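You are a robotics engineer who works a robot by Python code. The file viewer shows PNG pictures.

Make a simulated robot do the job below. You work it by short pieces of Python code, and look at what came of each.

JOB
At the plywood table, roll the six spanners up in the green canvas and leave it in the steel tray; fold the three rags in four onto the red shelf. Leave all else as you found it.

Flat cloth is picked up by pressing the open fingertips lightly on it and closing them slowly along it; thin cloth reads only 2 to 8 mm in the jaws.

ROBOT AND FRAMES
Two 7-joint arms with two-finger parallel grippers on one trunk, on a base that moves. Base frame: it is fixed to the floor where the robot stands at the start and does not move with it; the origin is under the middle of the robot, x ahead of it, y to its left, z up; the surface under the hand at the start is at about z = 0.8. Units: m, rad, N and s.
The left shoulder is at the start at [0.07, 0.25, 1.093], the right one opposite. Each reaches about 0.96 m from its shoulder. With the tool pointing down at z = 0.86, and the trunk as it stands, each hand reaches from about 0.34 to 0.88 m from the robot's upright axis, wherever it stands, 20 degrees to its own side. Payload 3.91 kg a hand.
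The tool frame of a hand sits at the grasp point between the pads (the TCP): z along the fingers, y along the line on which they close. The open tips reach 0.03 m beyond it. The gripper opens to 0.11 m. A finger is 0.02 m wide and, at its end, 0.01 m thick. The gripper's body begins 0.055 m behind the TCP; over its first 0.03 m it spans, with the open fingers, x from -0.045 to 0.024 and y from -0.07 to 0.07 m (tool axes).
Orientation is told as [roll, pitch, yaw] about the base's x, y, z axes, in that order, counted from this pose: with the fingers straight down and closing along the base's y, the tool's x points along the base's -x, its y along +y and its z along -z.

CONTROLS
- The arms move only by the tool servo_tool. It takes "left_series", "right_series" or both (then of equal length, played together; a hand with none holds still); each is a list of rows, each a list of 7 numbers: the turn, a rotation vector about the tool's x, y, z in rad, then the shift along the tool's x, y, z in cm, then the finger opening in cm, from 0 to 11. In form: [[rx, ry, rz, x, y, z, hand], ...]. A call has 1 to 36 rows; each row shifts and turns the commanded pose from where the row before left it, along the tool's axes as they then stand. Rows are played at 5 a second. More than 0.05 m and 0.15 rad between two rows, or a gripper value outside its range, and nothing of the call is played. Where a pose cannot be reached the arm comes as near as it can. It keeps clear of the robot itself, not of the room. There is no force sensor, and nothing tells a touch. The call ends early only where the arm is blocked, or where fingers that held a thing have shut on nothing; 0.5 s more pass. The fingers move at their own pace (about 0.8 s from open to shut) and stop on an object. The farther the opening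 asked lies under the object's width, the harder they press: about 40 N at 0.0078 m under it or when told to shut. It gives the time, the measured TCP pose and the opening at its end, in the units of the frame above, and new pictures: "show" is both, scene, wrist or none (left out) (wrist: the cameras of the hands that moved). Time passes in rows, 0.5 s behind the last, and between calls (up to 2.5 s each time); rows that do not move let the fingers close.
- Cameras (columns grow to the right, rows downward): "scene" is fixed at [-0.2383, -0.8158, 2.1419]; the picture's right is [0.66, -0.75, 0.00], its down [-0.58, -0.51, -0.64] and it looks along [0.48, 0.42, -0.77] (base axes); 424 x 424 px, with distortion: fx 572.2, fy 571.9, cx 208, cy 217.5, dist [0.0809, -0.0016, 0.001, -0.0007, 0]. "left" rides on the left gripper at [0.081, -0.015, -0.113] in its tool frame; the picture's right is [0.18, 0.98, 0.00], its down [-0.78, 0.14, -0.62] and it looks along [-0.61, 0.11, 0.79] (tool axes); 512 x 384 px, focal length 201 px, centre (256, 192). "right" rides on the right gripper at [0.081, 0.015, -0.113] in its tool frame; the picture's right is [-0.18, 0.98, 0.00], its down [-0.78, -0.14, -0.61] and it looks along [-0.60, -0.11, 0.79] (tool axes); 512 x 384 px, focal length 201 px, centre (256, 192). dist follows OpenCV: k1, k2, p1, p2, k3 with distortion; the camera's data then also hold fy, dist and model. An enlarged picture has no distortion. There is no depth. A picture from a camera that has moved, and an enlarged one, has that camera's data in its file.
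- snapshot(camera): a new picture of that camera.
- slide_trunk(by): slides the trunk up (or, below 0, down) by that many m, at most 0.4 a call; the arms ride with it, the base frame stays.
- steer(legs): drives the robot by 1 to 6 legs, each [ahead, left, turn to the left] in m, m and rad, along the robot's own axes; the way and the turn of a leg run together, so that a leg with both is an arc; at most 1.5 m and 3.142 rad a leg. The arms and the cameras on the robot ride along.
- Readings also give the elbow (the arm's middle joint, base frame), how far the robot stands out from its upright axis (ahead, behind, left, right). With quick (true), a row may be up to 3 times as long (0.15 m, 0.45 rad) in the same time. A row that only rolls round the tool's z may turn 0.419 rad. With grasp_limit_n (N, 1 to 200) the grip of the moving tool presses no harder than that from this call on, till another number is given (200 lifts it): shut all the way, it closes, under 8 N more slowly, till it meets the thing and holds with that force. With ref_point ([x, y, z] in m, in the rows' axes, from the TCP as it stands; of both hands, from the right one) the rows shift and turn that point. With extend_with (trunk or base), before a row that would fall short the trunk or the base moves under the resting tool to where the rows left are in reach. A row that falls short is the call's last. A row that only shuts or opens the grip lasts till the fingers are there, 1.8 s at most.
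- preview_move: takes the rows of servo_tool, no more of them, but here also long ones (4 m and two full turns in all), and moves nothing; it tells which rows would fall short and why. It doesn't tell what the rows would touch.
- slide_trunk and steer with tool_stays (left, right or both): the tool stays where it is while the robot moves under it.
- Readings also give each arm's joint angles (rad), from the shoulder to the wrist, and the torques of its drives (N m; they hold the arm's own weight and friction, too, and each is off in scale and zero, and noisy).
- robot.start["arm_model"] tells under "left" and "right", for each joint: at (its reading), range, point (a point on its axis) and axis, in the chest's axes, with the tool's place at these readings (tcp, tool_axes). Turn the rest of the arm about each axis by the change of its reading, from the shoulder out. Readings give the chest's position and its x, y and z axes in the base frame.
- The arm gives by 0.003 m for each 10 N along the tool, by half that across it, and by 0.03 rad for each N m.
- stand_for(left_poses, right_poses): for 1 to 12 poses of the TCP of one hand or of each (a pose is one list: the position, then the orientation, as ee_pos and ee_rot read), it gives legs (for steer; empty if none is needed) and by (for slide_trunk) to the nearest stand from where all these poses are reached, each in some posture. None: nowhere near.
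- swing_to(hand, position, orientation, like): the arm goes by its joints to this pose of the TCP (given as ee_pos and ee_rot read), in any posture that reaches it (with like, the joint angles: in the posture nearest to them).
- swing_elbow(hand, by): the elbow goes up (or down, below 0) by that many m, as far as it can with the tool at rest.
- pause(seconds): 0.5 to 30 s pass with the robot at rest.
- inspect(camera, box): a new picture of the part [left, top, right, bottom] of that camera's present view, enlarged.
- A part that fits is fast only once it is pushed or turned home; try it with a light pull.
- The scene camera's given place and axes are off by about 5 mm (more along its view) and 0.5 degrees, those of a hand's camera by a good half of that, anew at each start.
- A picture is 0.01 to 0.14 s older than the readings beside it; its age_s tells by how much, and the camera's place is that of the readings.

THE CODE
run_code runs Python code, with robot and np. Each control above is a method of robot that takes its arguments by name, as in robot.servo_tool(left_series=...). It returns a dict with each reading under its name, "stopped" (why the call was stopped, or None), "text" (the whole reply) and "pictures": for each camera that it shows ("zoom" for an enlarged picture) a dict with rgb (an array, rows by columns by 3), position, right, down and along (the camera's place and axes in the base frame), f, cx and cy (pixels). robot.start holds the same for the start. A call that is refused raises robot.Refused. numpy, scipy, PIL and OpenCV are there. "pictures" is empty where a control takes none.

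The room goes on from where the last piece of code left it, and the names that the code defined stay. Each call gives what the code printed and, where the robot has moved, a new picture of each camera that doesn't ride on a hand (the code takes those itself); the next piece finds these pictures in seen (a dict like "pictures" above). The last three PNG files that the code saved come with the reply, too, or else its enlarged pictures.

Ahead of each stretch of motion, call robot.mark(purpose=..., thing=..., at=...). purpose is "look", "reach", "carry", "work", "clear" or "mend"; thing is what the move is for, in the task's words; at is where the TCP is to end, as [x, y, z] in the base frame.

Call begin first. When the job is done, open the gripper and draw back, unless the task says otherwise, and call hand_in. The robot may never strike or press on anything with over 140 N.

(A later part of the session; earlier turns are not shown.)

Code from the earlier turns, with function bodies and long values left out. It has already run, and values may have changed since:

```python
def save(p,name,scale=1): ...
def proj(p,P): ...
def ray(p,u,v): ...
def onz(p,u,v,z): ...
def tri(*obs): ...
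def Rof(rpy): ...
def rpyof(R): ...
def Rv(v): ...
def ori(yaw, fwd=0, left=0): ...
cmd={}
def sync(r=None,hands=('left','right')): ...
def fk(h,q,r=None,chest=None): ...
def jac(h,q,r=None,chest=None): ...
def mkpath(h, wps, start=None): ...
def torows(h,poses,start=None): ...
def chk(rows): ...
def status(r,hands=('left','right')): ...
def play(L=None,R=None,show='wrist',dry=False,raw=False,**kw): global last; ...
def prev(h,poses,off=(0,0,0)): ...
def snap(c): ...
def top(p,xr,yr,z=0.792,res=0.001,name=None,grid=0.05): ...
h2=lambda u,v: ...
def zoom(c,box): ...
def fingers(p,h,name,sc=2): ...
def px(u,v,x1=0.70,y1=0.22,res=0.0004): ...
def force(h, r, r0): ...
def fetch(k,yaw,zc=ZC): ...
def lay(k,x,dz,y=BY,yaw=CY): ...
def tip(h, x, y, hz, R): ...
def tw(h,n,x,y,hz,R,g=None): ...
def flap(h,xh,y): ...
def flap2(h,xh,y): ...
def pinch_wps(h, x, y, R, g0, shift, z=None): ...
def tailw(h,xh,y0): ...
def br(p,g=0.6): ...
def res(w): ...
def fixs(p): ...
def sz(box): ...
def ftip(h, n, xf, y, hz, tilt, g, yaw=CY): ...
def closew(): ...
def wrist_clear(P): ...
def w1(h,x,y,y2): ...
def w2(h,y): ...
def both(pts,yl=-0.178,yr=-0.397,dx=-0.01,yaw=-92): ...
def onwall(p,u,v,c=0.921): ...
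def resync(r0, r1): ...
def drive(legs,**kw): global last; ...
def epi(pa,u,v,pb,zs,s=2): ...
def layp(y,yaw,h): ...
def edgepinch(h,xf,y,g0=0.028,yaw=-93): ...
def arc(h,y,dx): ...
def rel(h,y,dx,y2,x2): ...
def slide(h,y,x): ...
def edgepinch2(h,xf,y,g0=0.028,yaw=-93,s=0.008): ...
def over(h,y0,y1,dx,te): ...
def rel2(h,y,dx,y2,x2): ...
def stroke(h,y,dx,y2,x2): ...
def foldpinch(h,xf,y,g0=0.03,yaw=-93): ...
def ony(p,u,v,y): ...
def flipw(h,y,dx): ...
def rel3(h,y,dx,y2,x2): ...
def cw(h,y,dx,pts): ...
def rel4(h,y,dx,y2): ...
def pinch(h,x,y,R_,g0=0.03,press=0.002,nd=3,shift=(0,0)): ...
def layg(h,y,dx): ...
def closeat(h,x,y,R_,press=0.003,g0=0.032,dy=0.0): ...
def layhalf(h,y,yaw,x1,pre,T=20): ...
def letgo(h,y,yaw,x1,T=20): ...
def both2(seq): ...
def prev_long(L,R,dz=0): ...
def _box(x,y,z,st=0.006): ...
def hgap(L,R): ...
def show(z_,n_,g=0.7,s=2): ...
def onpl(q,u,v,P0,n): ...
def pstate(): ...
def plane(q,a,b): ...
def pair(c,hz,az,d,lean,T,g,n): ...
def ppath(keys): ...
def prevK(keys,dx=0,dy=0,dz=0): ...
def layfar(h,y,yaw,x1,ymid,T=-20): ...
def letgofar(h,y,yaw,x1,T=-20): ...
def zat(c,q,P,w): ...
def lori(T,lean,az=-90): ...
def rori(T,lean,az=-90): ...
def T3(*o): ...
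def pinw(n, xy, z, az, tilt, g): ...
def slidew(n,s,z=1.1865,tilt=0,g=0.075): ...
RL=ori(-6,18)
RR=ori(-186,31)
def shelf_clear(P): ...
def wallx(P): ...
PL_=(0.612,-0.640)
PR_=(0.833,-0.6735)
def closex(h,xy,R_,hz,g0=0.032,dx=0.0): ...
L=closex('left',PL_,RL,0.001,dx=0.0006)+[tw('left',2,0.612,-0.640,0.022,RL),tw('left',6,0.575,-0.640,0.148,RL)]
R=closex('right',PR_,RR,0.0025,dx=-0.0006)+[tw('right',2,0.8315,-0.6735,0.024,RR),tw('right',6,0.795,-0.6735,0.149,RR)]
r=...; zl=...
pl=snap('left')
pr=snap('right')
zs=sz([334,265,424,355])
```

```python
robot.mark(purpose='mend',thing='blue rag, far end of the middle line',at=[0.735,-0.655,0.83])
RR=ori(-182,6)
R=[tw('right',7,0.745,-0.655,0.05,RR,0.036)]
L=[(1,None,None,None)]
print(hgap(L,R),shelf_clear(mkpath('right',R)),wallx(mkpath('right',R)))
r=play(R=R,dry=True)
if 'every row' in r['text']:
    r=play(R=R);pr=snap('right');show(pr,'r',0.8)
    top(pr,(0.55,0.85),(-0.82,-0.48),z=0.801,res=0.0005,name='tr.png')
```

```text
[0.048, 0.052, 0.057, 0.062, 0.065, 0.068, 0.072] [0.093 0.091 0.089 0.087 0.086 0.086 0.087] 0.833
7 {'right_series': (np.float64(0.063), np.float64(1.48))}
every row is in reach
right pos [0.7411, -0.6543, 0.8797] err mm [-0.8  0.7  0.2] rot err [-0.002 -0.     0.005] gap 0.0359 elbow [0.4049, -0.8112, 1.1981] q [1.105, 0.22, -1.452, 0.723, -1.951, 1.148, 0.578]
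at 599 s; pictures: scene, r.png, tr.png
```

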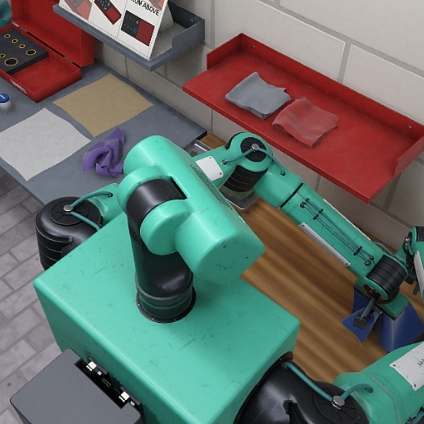

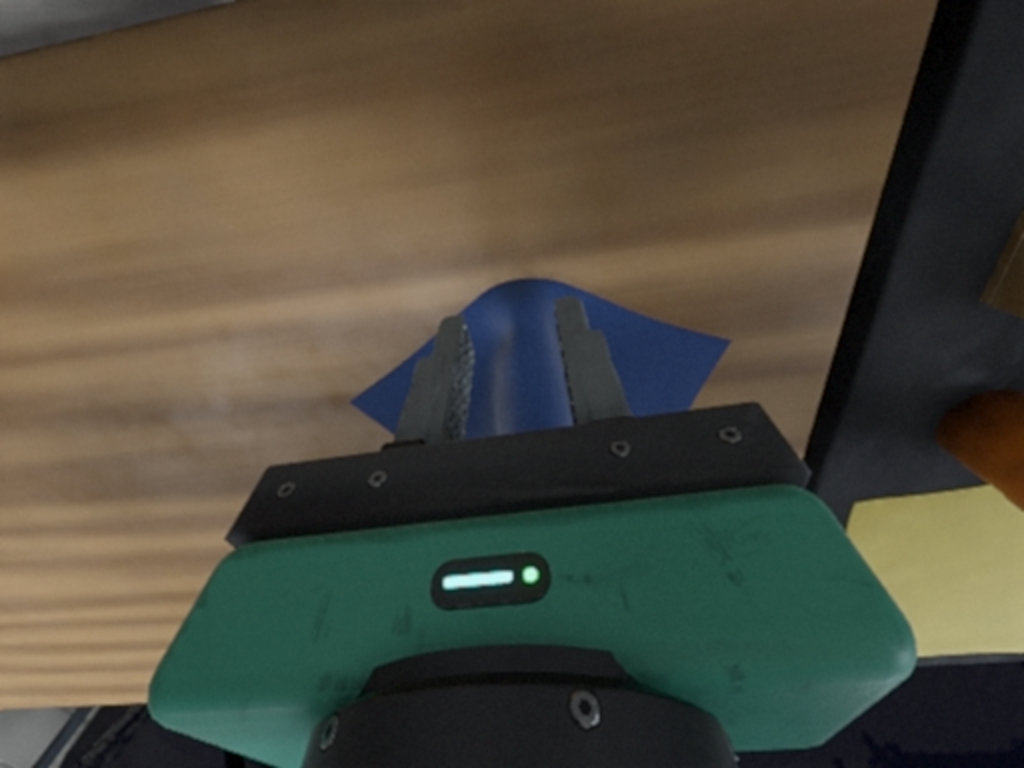

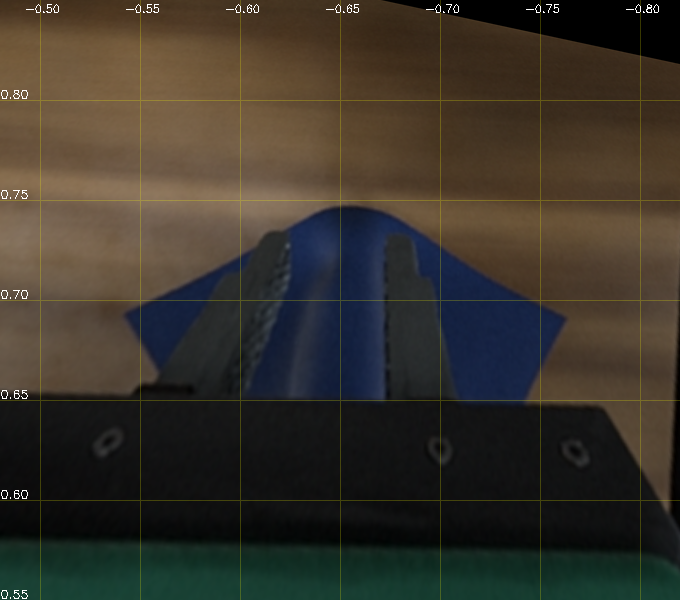

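```python
P_=(0.732,-0.6555)
R=[tw('right',3,0.733,P_[1],0.01,RR,0.036),tw('right',2,*P_,-0.0015,RR,0.036)]+closex('right',P_,RR,-0.0015,g0=0.036,dx=0.0006)+[tw('right',3,0.738,P_[1],0.03,ori(-182,10))]
L=[(13,None,None,None),tw('left',3,0.556,-0.640,0.148,RL)]
r=play(L=L,R=R,dry=True)
if 'every row' in r['text']:
    r=play(L=L,R=R);pr=snap('right');show(pr,'r',0.8);show(zoom('right',[196,90,326,190]),'zr',0.6);show(snap('left'),'l',0.8)
```

```text
16 {'left_series': (np.float64(0.0), np.float64(0.83)), 'right_series': (np.float64(0.023), np.float64(1.75))}
every row is in reach
left pos [0.5462, -0.6394, 0.9793] err mm [-0.5  0.6 -0.4] rot err [ 0.002 -0.004 -0.001] gap 0.0021 elbow [0.4448, -0.3009, 1.311] q [1.431, -0.098, -1.976, 1.377, 1.15, -1.169, 1.555]
right pos [0.7321, -0.655, 0.8591] err mm [-0.7  0.5 -0.1] rot err [ 0.003 -0.004  0.001] gap 0.0025 elbow [0.411, -0.8259, 1.2179] q [1.169, 0.258, -1.747, 0.808, -1.799, 0.958, 0.703]
at 604 s; pictures: scene, r.png, zr.png, l.png
```

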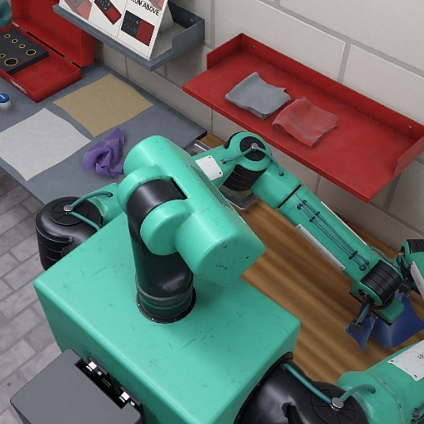

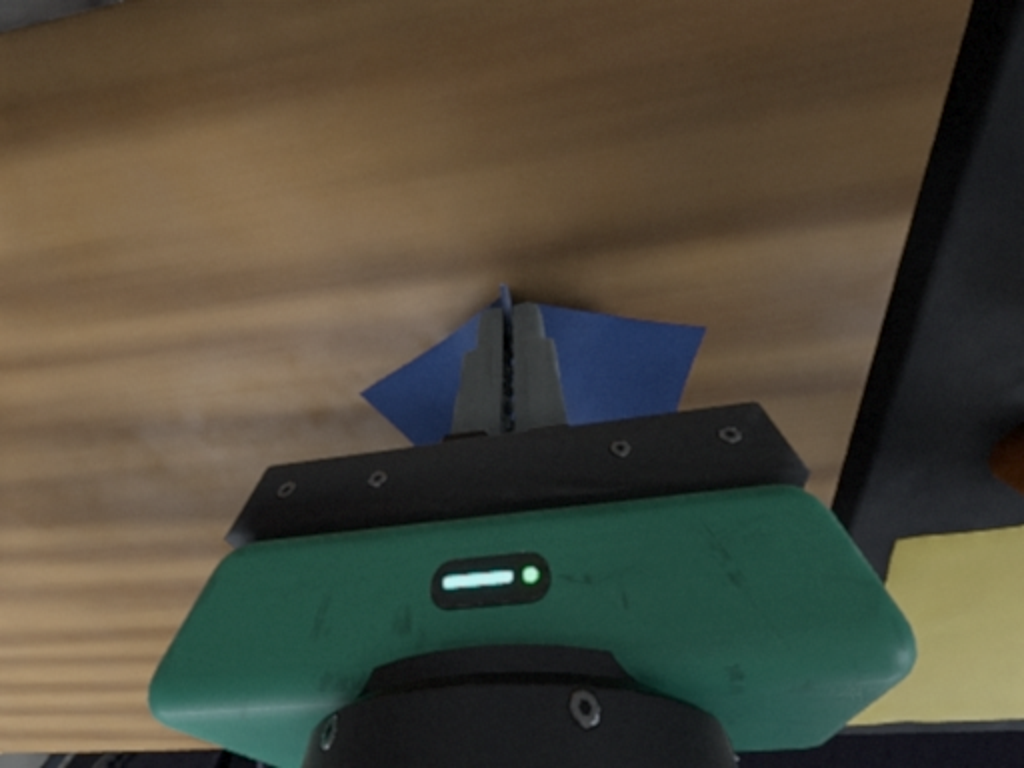

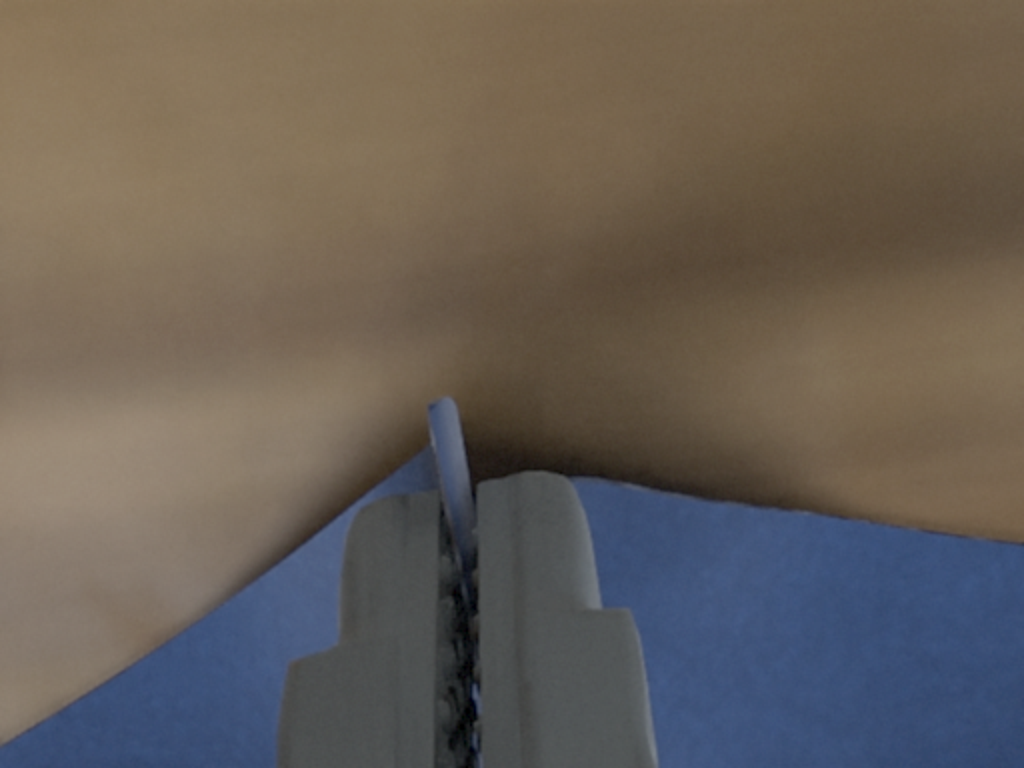

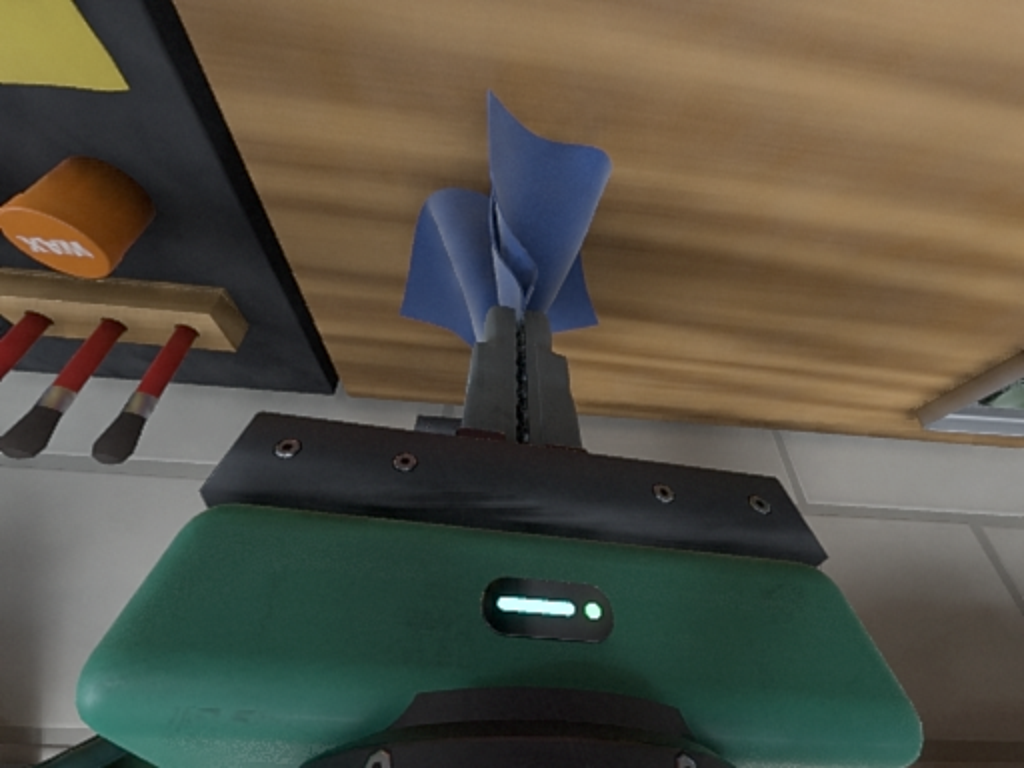

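```python
robot.mark(purpose='work',thing='blue rag, first fold',at=[0.48,-0.63,0.975])
RL=ori(-2,18);RR=ori(-180,32)
def arcw(n,xl,y,hzr,tilt,d=0.216):
    dz=0.148-hzr;xr_=xl+np.sqrt(d*d-dz*dz)
    return tw('left',n,xl,y,0.148,ori(-2-4*(xl-0.375)/0.18,18)),tw('right',n,xr_,y-0.015*(xl-0.375)/0.18,hzr,ori(-181,tilt))
W=[arcw(2,0.535,-0.64,0.06,15),arcw(2,0.505,-0.639,0.095,22),arcw(2,0.465,-0.638,0.128,28),arcw(3,0.405,-0.636,0.148,32),arcw(3,0.375,-0.635,0.149,32)]
L=[w[0] for w in W];R=[w[1] for w in W]
print(hgap(L,R))
r=play(L=L,R=R,dry=True)
if 'every row' in r['text']:
    r=play(L=L,R=R);pl=snap('left');pr=snap('right');show(pl,'l',0.8);show(pr,'r',0.8);show(sz([290,250,410,370]),'zs',0.8)
```

```text
[0.064, 0.065, 0.062, 0.054, 0.047, 0.041, 0.039, 0.035, 0.031, 0.031, 0.032, 0.032]
12 {'left_series': (np.float64(0.008), np.float64(2.15)), 'right_series': (np.float64(0.061), np.float64(2.47))}
every row is in reach
left pos [0.3655, -0.6344, 0.979] err mm [-0.2  0.6 -0.7] rot err [ 0.004 -0.    -0.002] gap 0.0021 elbow [0.44, -0.3179, 1.298] q [1.4, -0.143, -2.019, 1.803, 1.004, -1.365, 2.082]
right pos [0.5746, -0.6351, 0.9744] err mm [-0.5 -0.1  0.3] rot err [0.003 0.    0.001] gap 0.0025 elbow [0.3709, -0.964, 1.2759] q [1.293, 0.63, -1.871, 1.866, -2.55, 1.14, 1.595]
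at 608 s; pictures: scene, l.png, r.png, zs.png
```

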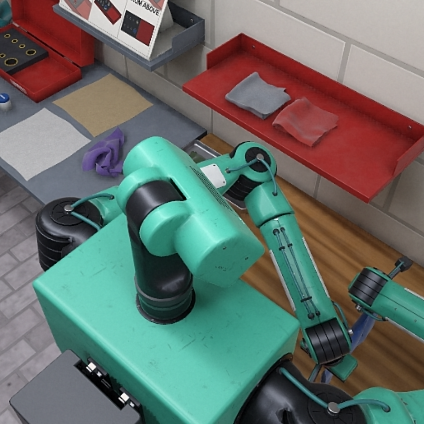

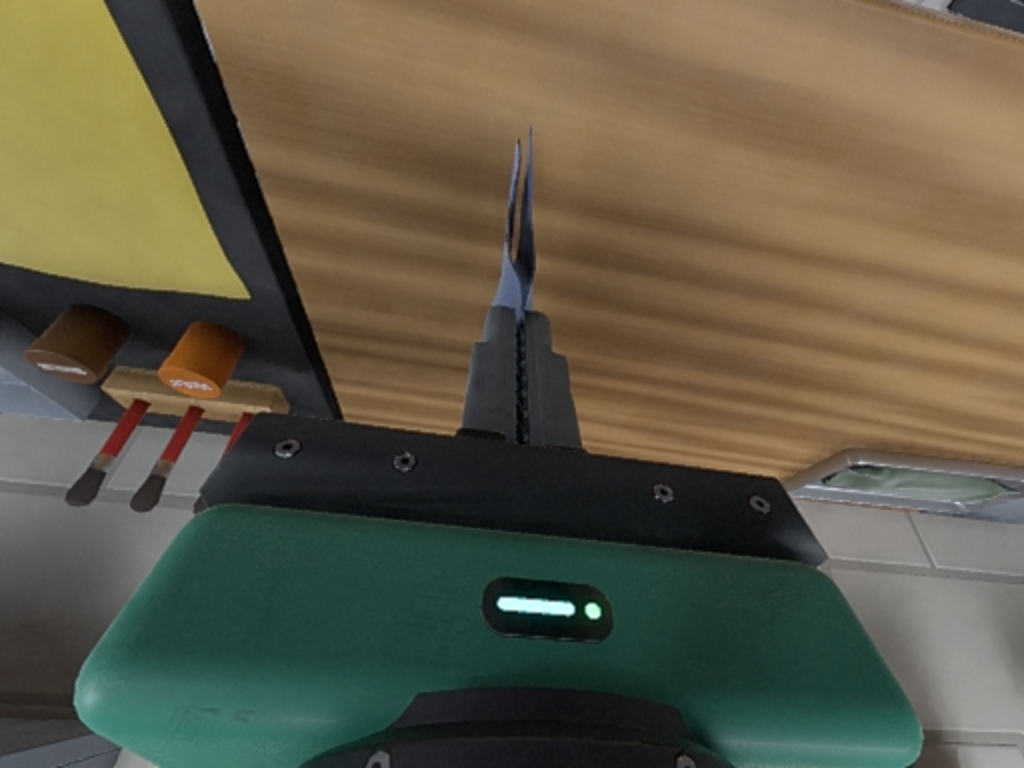

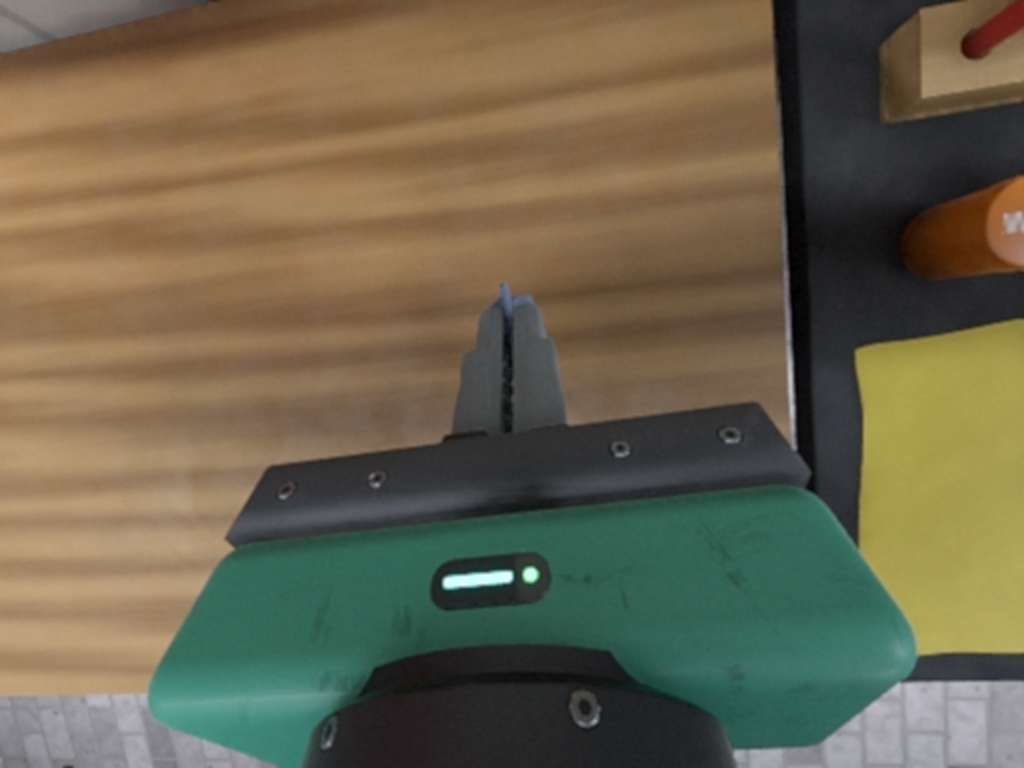

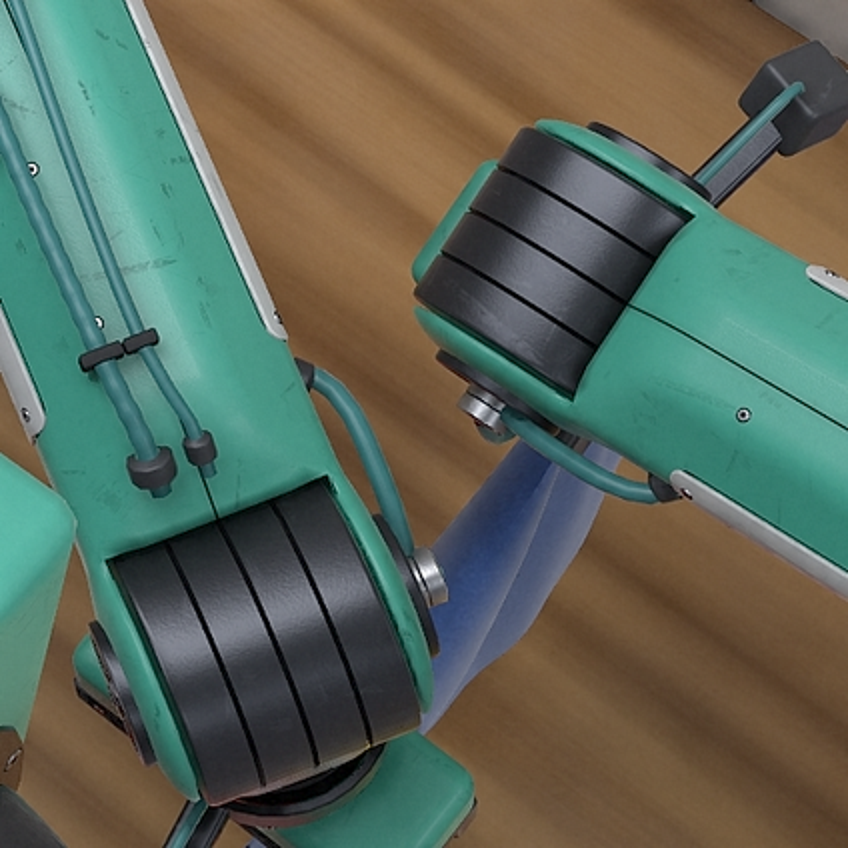

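```python
robot.mark(purpose='work',thing='blue rag, first fold',at=[0.47,-0.45,0.84])
def Rs(yaw,fwd,T): return Rv([np.radians(T),0,0])@ori(yaw,fwd)
y1=-0.463
def layside(h,x,yaw,fwd,dz):
    pts=[(3,y1-0.15,0.128,-10),(7,y1-0.037,0.03+dz,-26),(3,y1,0.012+dz,-28)]
    W=[tw(h,n,x,y,hz,Rs(yaw,fwd,t),0.0) for n,y,hz,t in pts]
    return W+[tw(h,3,x,y1+0.004,0.017+dz,Rs(yaw,fwd,-28),0.024),tw(h,3,x,y1+0.02,0.045,Rs(yaw-6,fwd*0.85,-20),0.03)]
L=layside('left',0.375,-2,18,0)+[tw('left',4,0.405,y1+0.025,0.08,Rs(-30,8,-12),0.034)]
R=layside('right',0.591,-181,32,0.0015)+[tw('right',4,0.585,y1-0.015,0.08,Rs(-208,16,-4),0.034)]
print(hgap(L,R),shelf_clear(mkpath('right',R)).min())
r=play(L=L,R=R,dry=True)
if 'every row' in r['text'] and min(hgap(L,R))>0.015:
    r=play(L=L,R=R);pl=snap('left');pr=snap('right')
    top(pl,(0.31,0.65),(-0.66,-0.38),z=0.805,res=0.0005,name='tl.png');top(pr,(0.31,0.65),(-0.66,-0.38),z=0.802,res=0.0005,name='tr.png')
```

```text
[0.032, 0.032, 0.032, 0.032, 0.032, 0.032, 0.032, 0.032, 0.032, 0.032, 0.032, 0.032, 0.032, 0.032, 0.032, 0.032, 0.036, 0.04, 0.043, 0.046, 0.046, 0.046, 0.049] 0.071
23 {'left_series': (np.float64(0.113), np.float64(2.59)), 'right_series': (np.float64(0.142), np.float64(2.56))}
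every row is in reach
left pos [0.4001, -0.4312, 0.911] err mm [-0.7  0.6 -1.3] rot err [-0.004 -0.004 -0.   ] gap 0.034 elbow [0.4108, -0.0811, 1.2941] q [1.381, 0.457, -2.199, 2.016, 0.805, -0.869, 1.395]
right pos [0.5758, -0.4767, 0.9079] err mm [-0.9 -0.7 -0.6] rot err [-0.004 -0.002  0.002] gap 0.0338 elbow [0.3992, -0.8019, 1.1839] q [1.073, 0.199, -1.639, 1.414, -2.339, 1.34, 1.827]
at 614 s; pictures: scene, tl.png, tr.png
```

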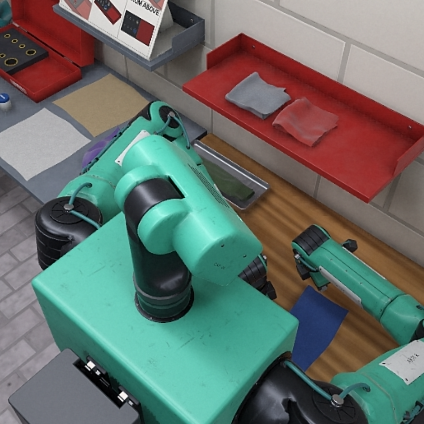

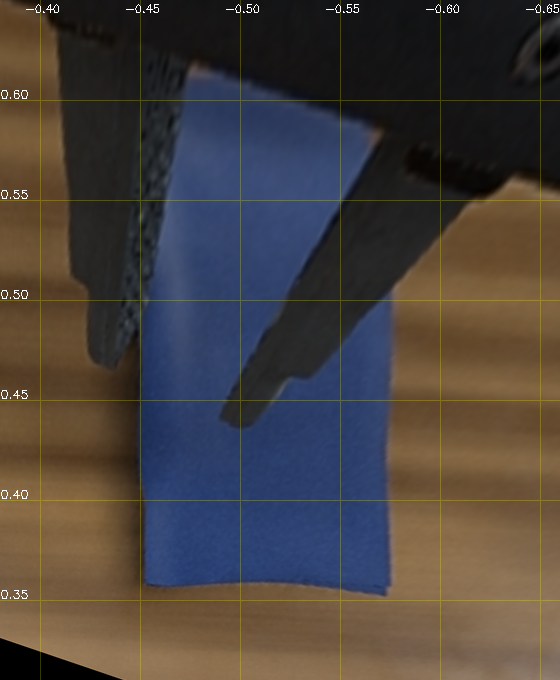

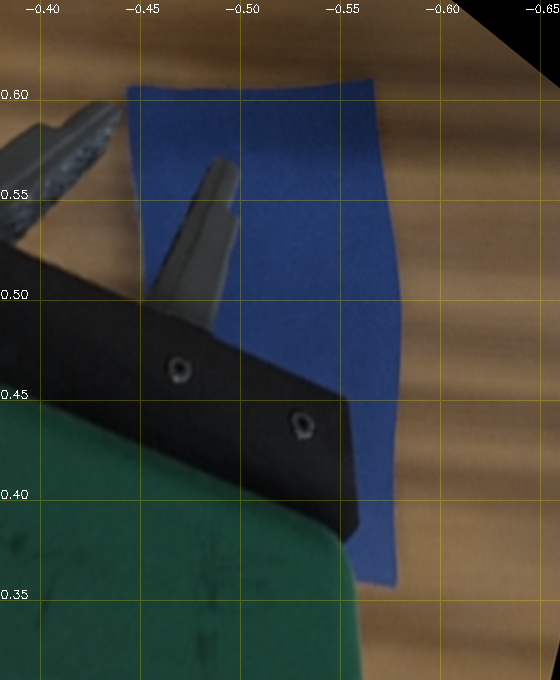

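```python
zr=zat('right',pr,[0.53,-0.565,0.802],60);show(zr,'zr',0.6)
zs=sz([285,280,355,350]);show(zs,'zs',0.6)
zl=zat('left',pl,[0.43,-0.56,0.803],70);show(zl,'zl',0.6)
```

```text
at 614 s; pictures: zr.png, zs.png, zl.png
```

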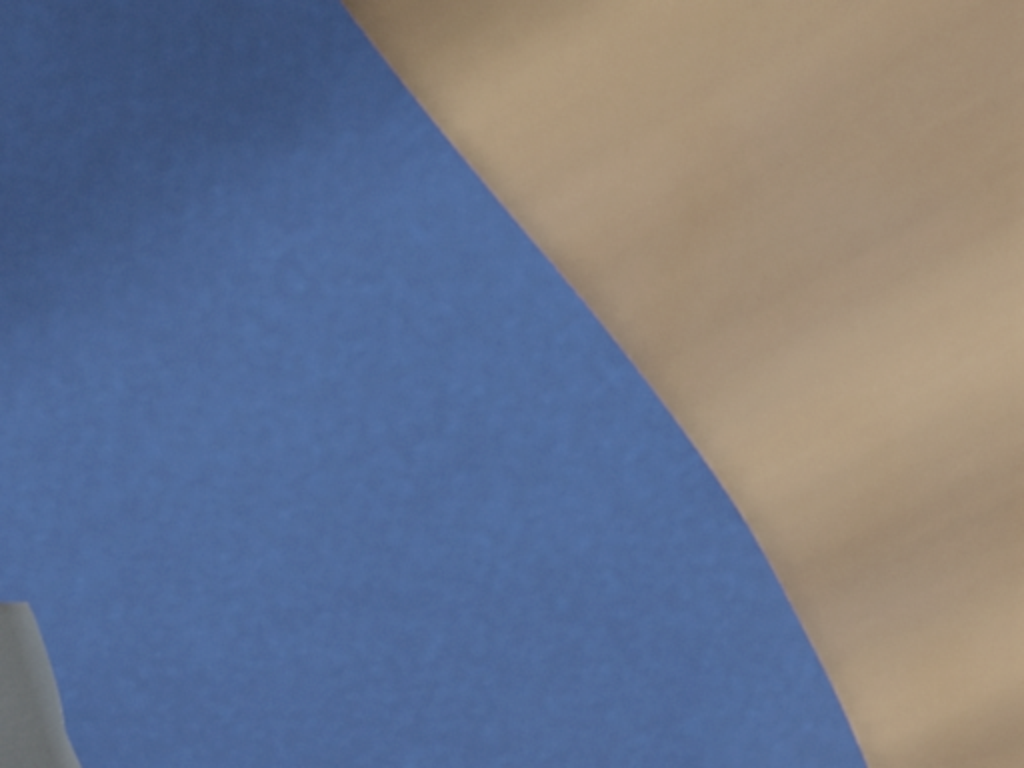

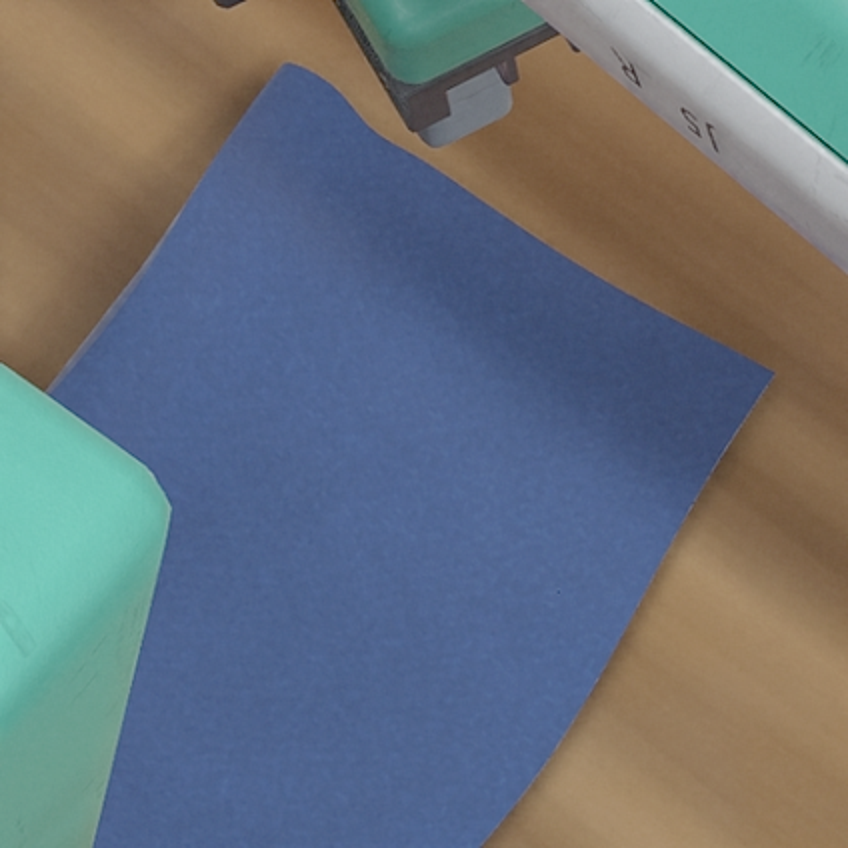

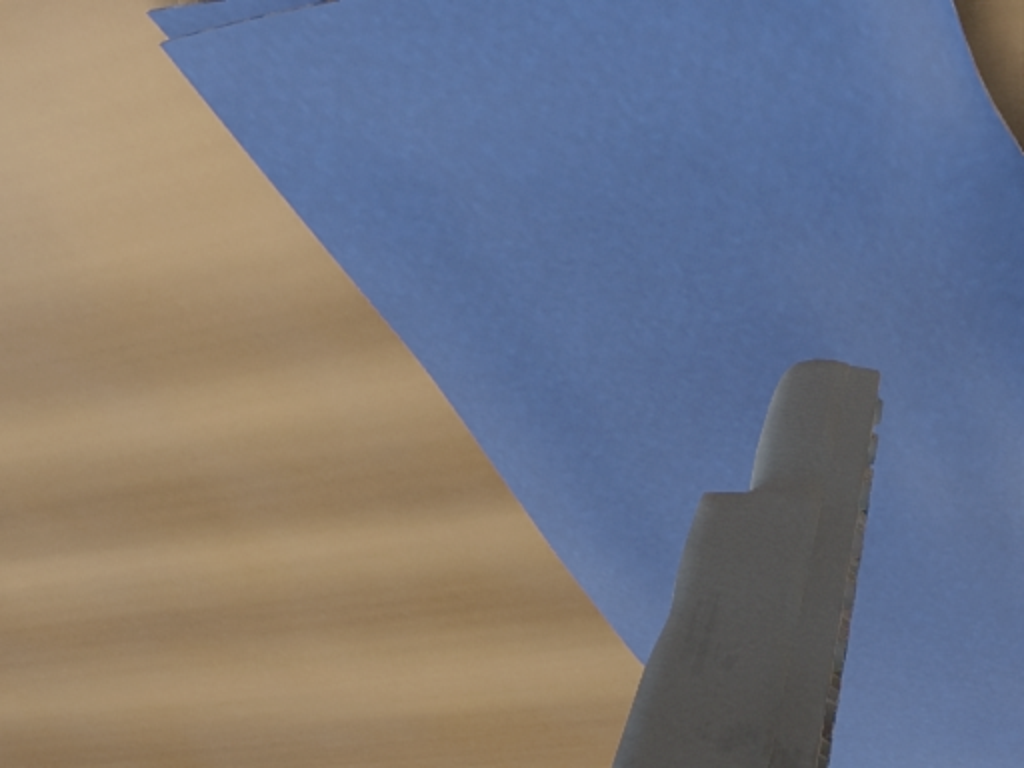

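```python
robot.mark(purpose='reach',thing='blue rag, second fold line',at=[0.484,-0.506,0.83])
RL=lori(0,17);RR=rori(0,7)
L=[tw('left',4,0.45,-0.44,0.06,lori(0,15,-60),0.036),tw('left',5,0.486,-0.466,0.03,RL,0.036)]
R=[tw('right',4,0.55,-0.54,0.06,ori(-238,6,4),0.038),tw('right',5,0.482,-0.546,0.03,RR,0.038)]
g_=hgap(L,R);print(g_)
r=play(L=L,R=R,dry=True)
if 'every row' in r['text'] and min(g_)>0.010:
    r=play(L=L,R=R);pl=snap('left');pr=snap('right')
    top(pl,(0.31,0.65),(-0.66,-0.38),z=0.805,res=0.0005,name='tl.png');top(pr,(0.31,0.65),(-0.66,-0.38),z=0.802,res=0.0005,name='tr.png');show(zoom('right',[136,60,376,200]),'zr',0.6)
```

```text
[0.058, 0.063, 0.064, 0.06, 0.052, 0.042, 0.033, 0.025, 0.019]
9 {'left_series': (np.float64(0.134), np.float64(1.34)), 'right_series': (np.float64(0.147), np.float64(2.39))}
every row is in reach
left pos [0.4859, -0.4569, 0.8612] err mm [-0.1  0.3 -0.7] rot err [-0.001 -0.005  0.003] gap 0.034 elbow [0.4219, -0.1172, 1.276] q [1.342, 0.361, -2.176, 1.616, 1.318, -0.618, -0.178]
right pos [0.4815, -0.55, 0.8591] err mm [-0.5 -0.3 -0.4] rot err [-0.001 -0.     0.002] gap 0.037 elbow [0.312, -0.8979, 1.111] q [0.771, 0.449, -1.367, 1.62, -2.243, 1.33, 2.702]
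at 617 s; pictures: scene, tl.png, tr.png, zr.png
```

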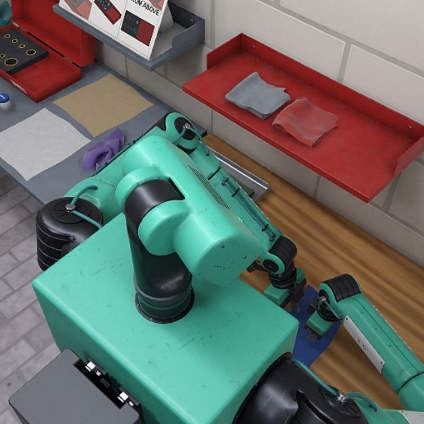

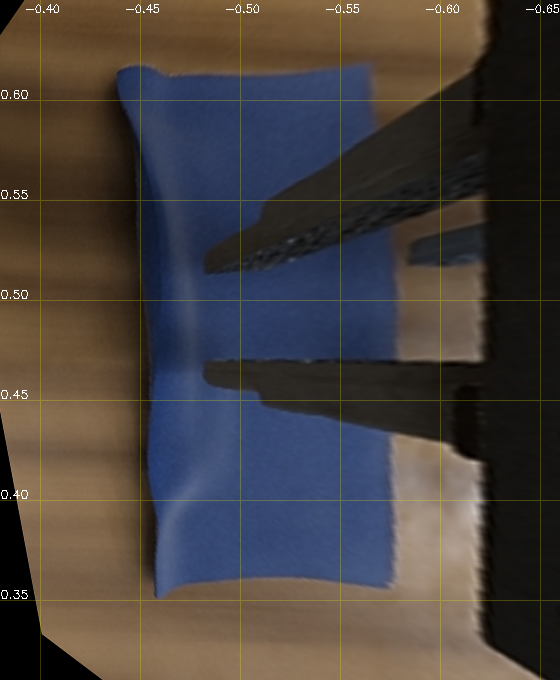

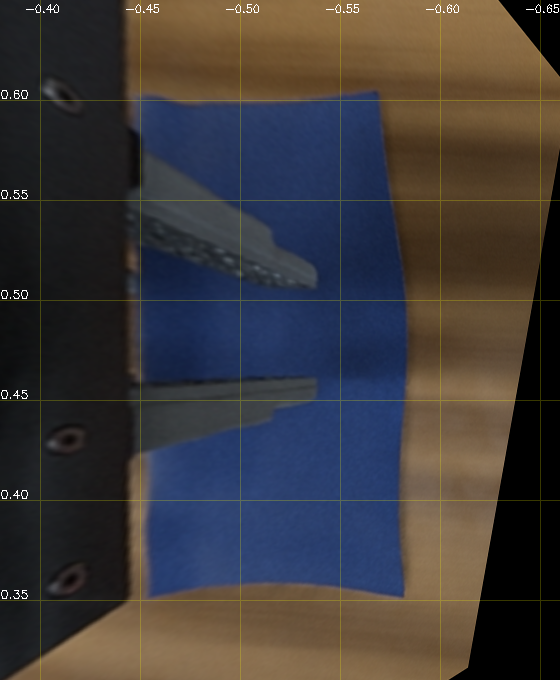

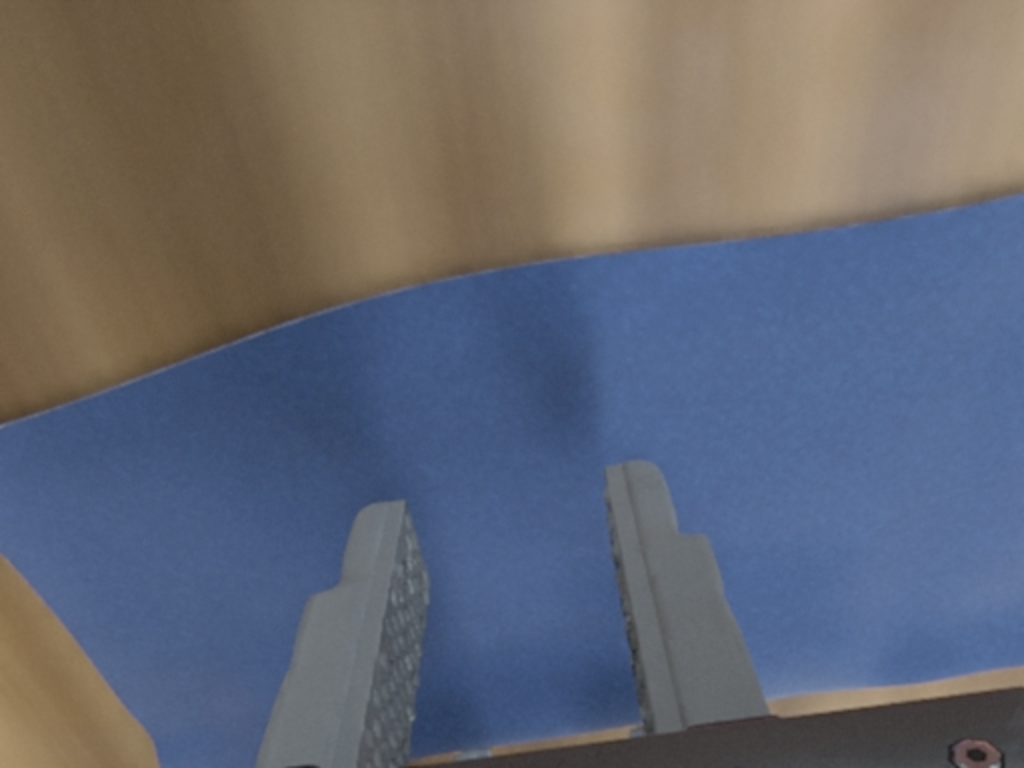

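```python
sync()
PL_=(0.484,-0.470);PR_=(0.478,-0.549)
L=[tw('left',2,*PL_,0.011,RL,0.036),tw('left',2,*PL_,0.0,RL,0.036)]
R=[tw('right',2,*PR_,0.010,RR,0.038),tw('right',2,*PR_,-0.0015,RR,0.038)]
r=play(L=L,R=R);ez=[r[h+'_ee_pos'][2]-cmd[h][0][2] for h in('left','right')];print(ez)
if min(ez)>0.002:
    robot.mark(purpose='work',thing='blue rag, second fold',at=[0.481,-0.51,0.875])
    L=closeat('left',*PL_,RL,press=0.0,g0=0.038,dy=-0.0005)+[tw('left',4,0.484,-0.4705,0.045,RL)]
    R=closeat('right',*PR_,RR,press=0.0015,g0=0.038,dy=0.0005)+[tw('right',4,0.478,-0.5485,0.045,RR)]
    r=play(L=L,R=R);pl=snap('left');pr=snap('right')
    show(zoom('left',[196,90,326,190]),'zl',0.6);show(zoom('right',[176,60,336,190]),'zr',0.6);show(pr,'r',0.8)
```

```text
left pos [0.4834, -0.4618, 0.8351] err mm [-0.6 -0.6  3.2] rot err [-0.001 -0.005 -0.006] gap 0.034 elbow [0.4191, -0.1282, 1.2561] q [1.286, 0.332, -2.178, 1.546, 1.312, -0.595, -0.209]
right pos [0.4784, -0.5529, 0.8305] err mm [ 0.4 -0.2  2.5] rot err [-0.003 -0.002  0.002] gap 0.037 elbow [0.3069, -0.894, 1.1049] q [0.749, 0.436, -1.393, 1.557, -2.26, 1.267, 2.681]
[np.float64(0.0032108573211088176), np.float64(0.002523615450760297)]
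left pos [0.4838, -0.4618, 0.8766] err mm [-0.2 -0.1 -0.3] rot err [-0.001  0.002 -0.001] gap 0.0027 elbow [0.424, -0.1169, 1.285] q [1.367, 0.361, -2.169, 1.644, 1.335, -0.637, -0.171]
right pos [0.478, -0.5522, 0.874] err mm [ 0.  -0.  -0.5] rot err [ 0.005 -0.001  0.003] gap 0.0021 elbow [0.3132, -0.906, 1.117] q [0.784, 0.468, -1.363, 1.665, -2.229, 1.346, 2.717]
at 628 s; pictures: scene, zl.png, zr.png, r.png
```

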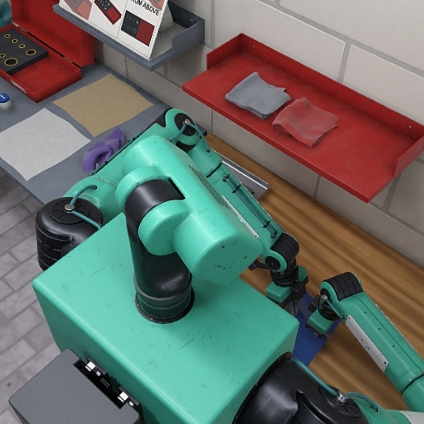

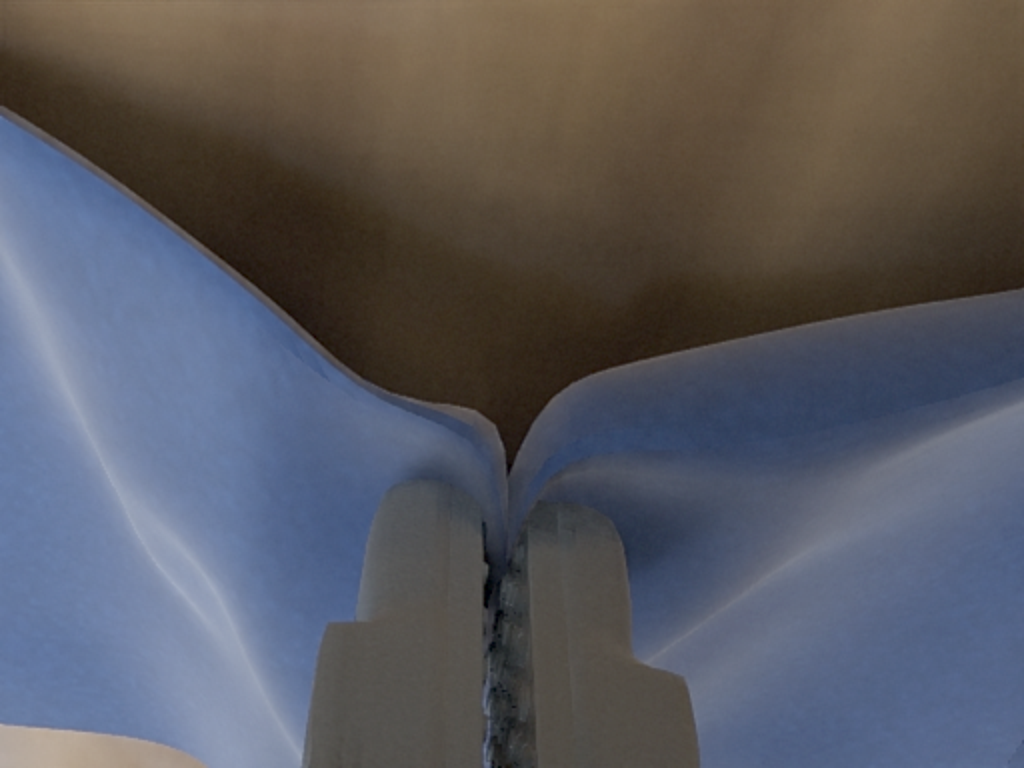

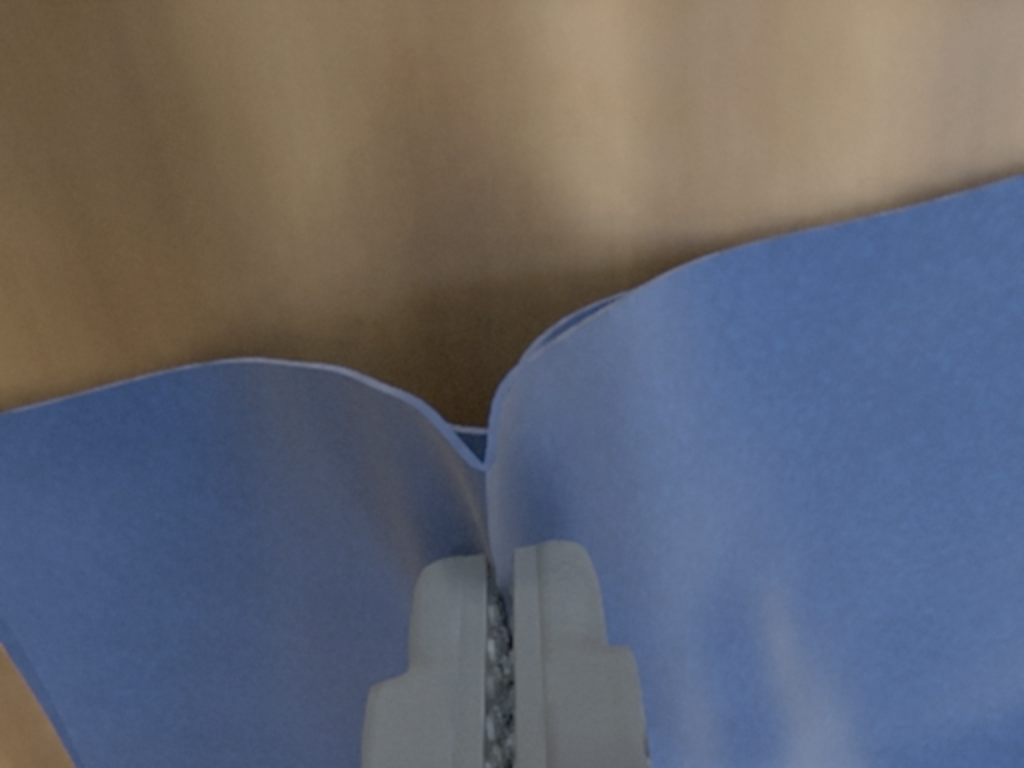

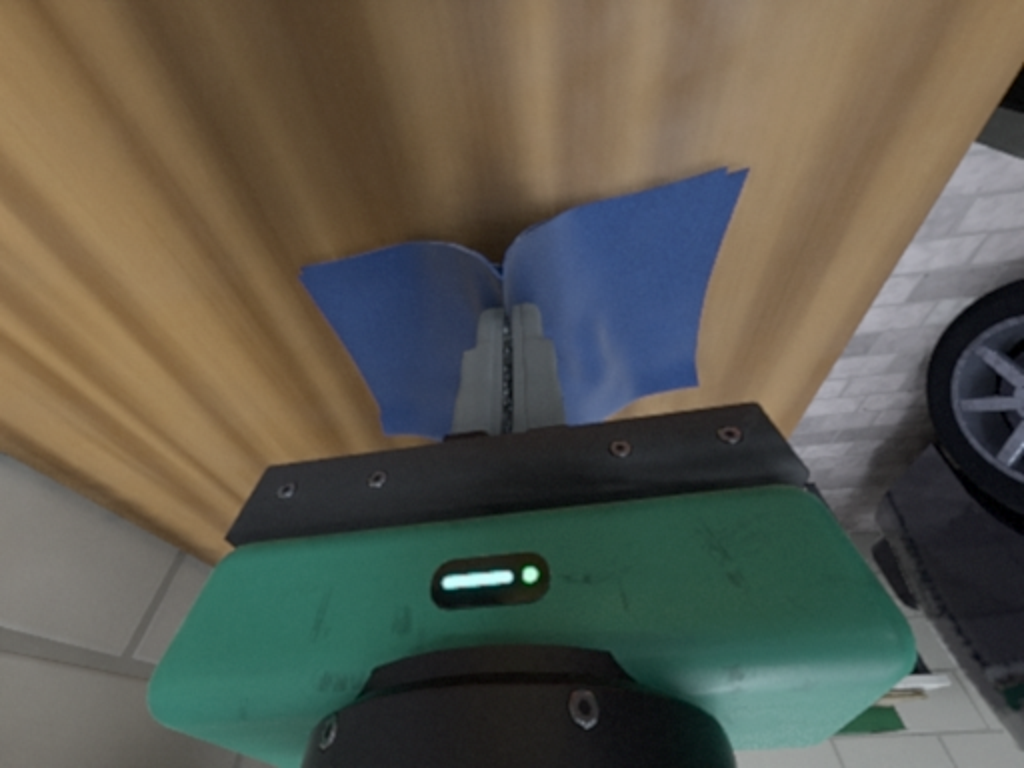

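```python
zr=zoom('right',[176,60,336,190]);print(zr['position'])
for y_ in(-0.56,-0.565,-0.57,-0.575,-0.58): print(y_,ony(zr,470/2,430/2,y_).round(3),ony(zr,485/2,468/2,y_).round(3))
show(zoom('right',[225,110,275,160]),'zr',0.6);zs=sz([285,295,345,355]);show(zs,'zs',0.6)
```

```text
[ 0.4627 -0.6463  0.9755]
-0.56 [ 0.481 -0.56   0.815] [ 0.479 -0.56   0.827]
-0.565 [ 0.48  -0.565  0.825] [ 0.478 -0.565  0.835]
-0.57 [ 0.479 -0.57   0.834] [ 0.477 -0.57   0.844]
-0.575 [ 0.478 -0.575  0.843] [ 0.476 -0.575  0.852]
-0.58 [ 0.477 -0.58   0.852] [ 0.475 -0.58   0.861]
at 628 s; pictures: zr.png, zs.png
```

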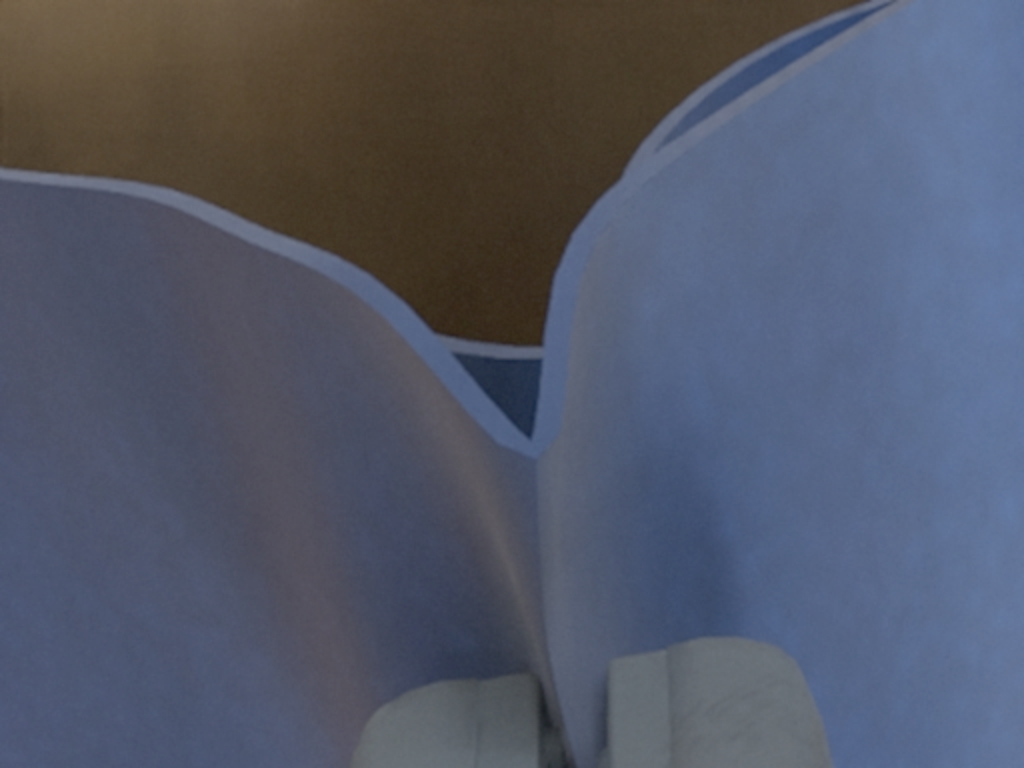

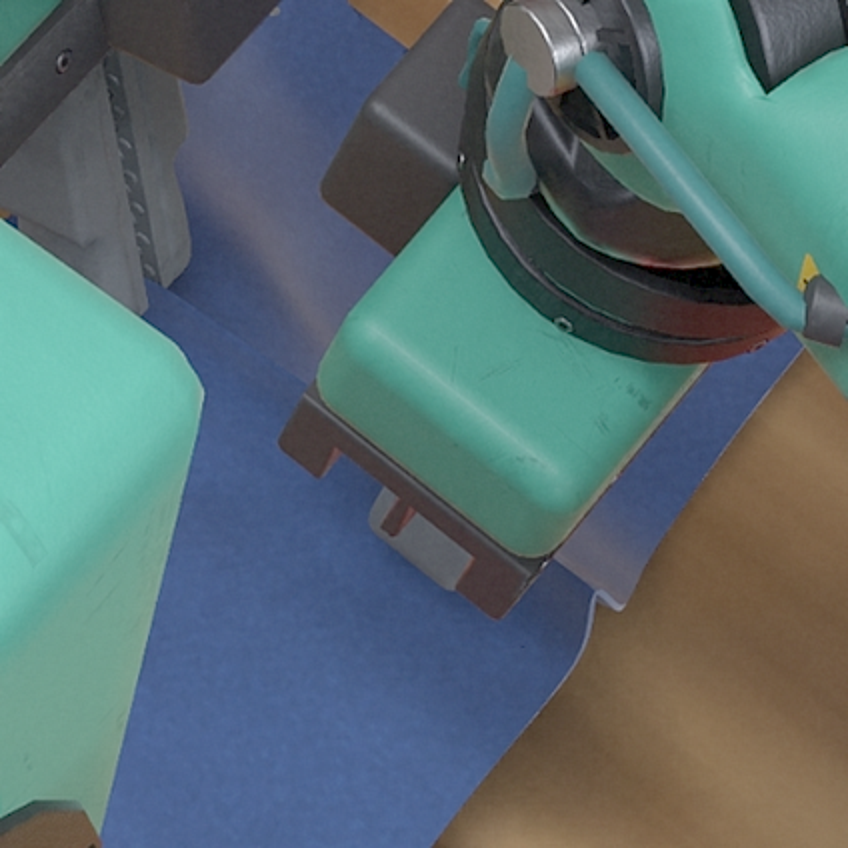

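```python
robot.mark(purpose='mend',thing='blue rag, take both layers',at=[0.479,-0.555,0.845])
RR2=rori(0,20)
R=[tw('right',3,0.478,-0.548,0.034,rori(0,13),0.03),tw('right',3,0.479,-0.547,0.014,RR2,0.046),tw('right',6,0.479,-0.5465,0.0145,RR2,0.012),tw('right',2,0.479,-0.546,0.016,RR2,0.0),(1,None,None,None),tw('right',4,0.479,-0.550,0.043,rori(0,9),0.0)]
r=play(R=R,dry=True)
if 'every row' in r['text']:
    r=play(R=R);pr=snap('right');show(zoom('right',[176,60,336,190]),'zr',0.6);show(pr,'r',0.8);zs=sz([285,295,345,355]);show(zs,'zs',0.6)
```

```text
19 {'right_series': (np.float64(0.048), np.float64(1.17))}
every row is in reach
right pos [0.4794, -0.5551, 0.8726] err mm [ 0.4 -0.4  0.3] rot err [ 0.002  0.002 -0.004] gap 0.0036 elbow [0.3089, -0.912, 1.1179] q [0.777, 0.485, -1.356, 1.665, -2.211, 1.309, 2.705]
at 634 s; pictures: scene, zr.png, r.png, zs.png
```

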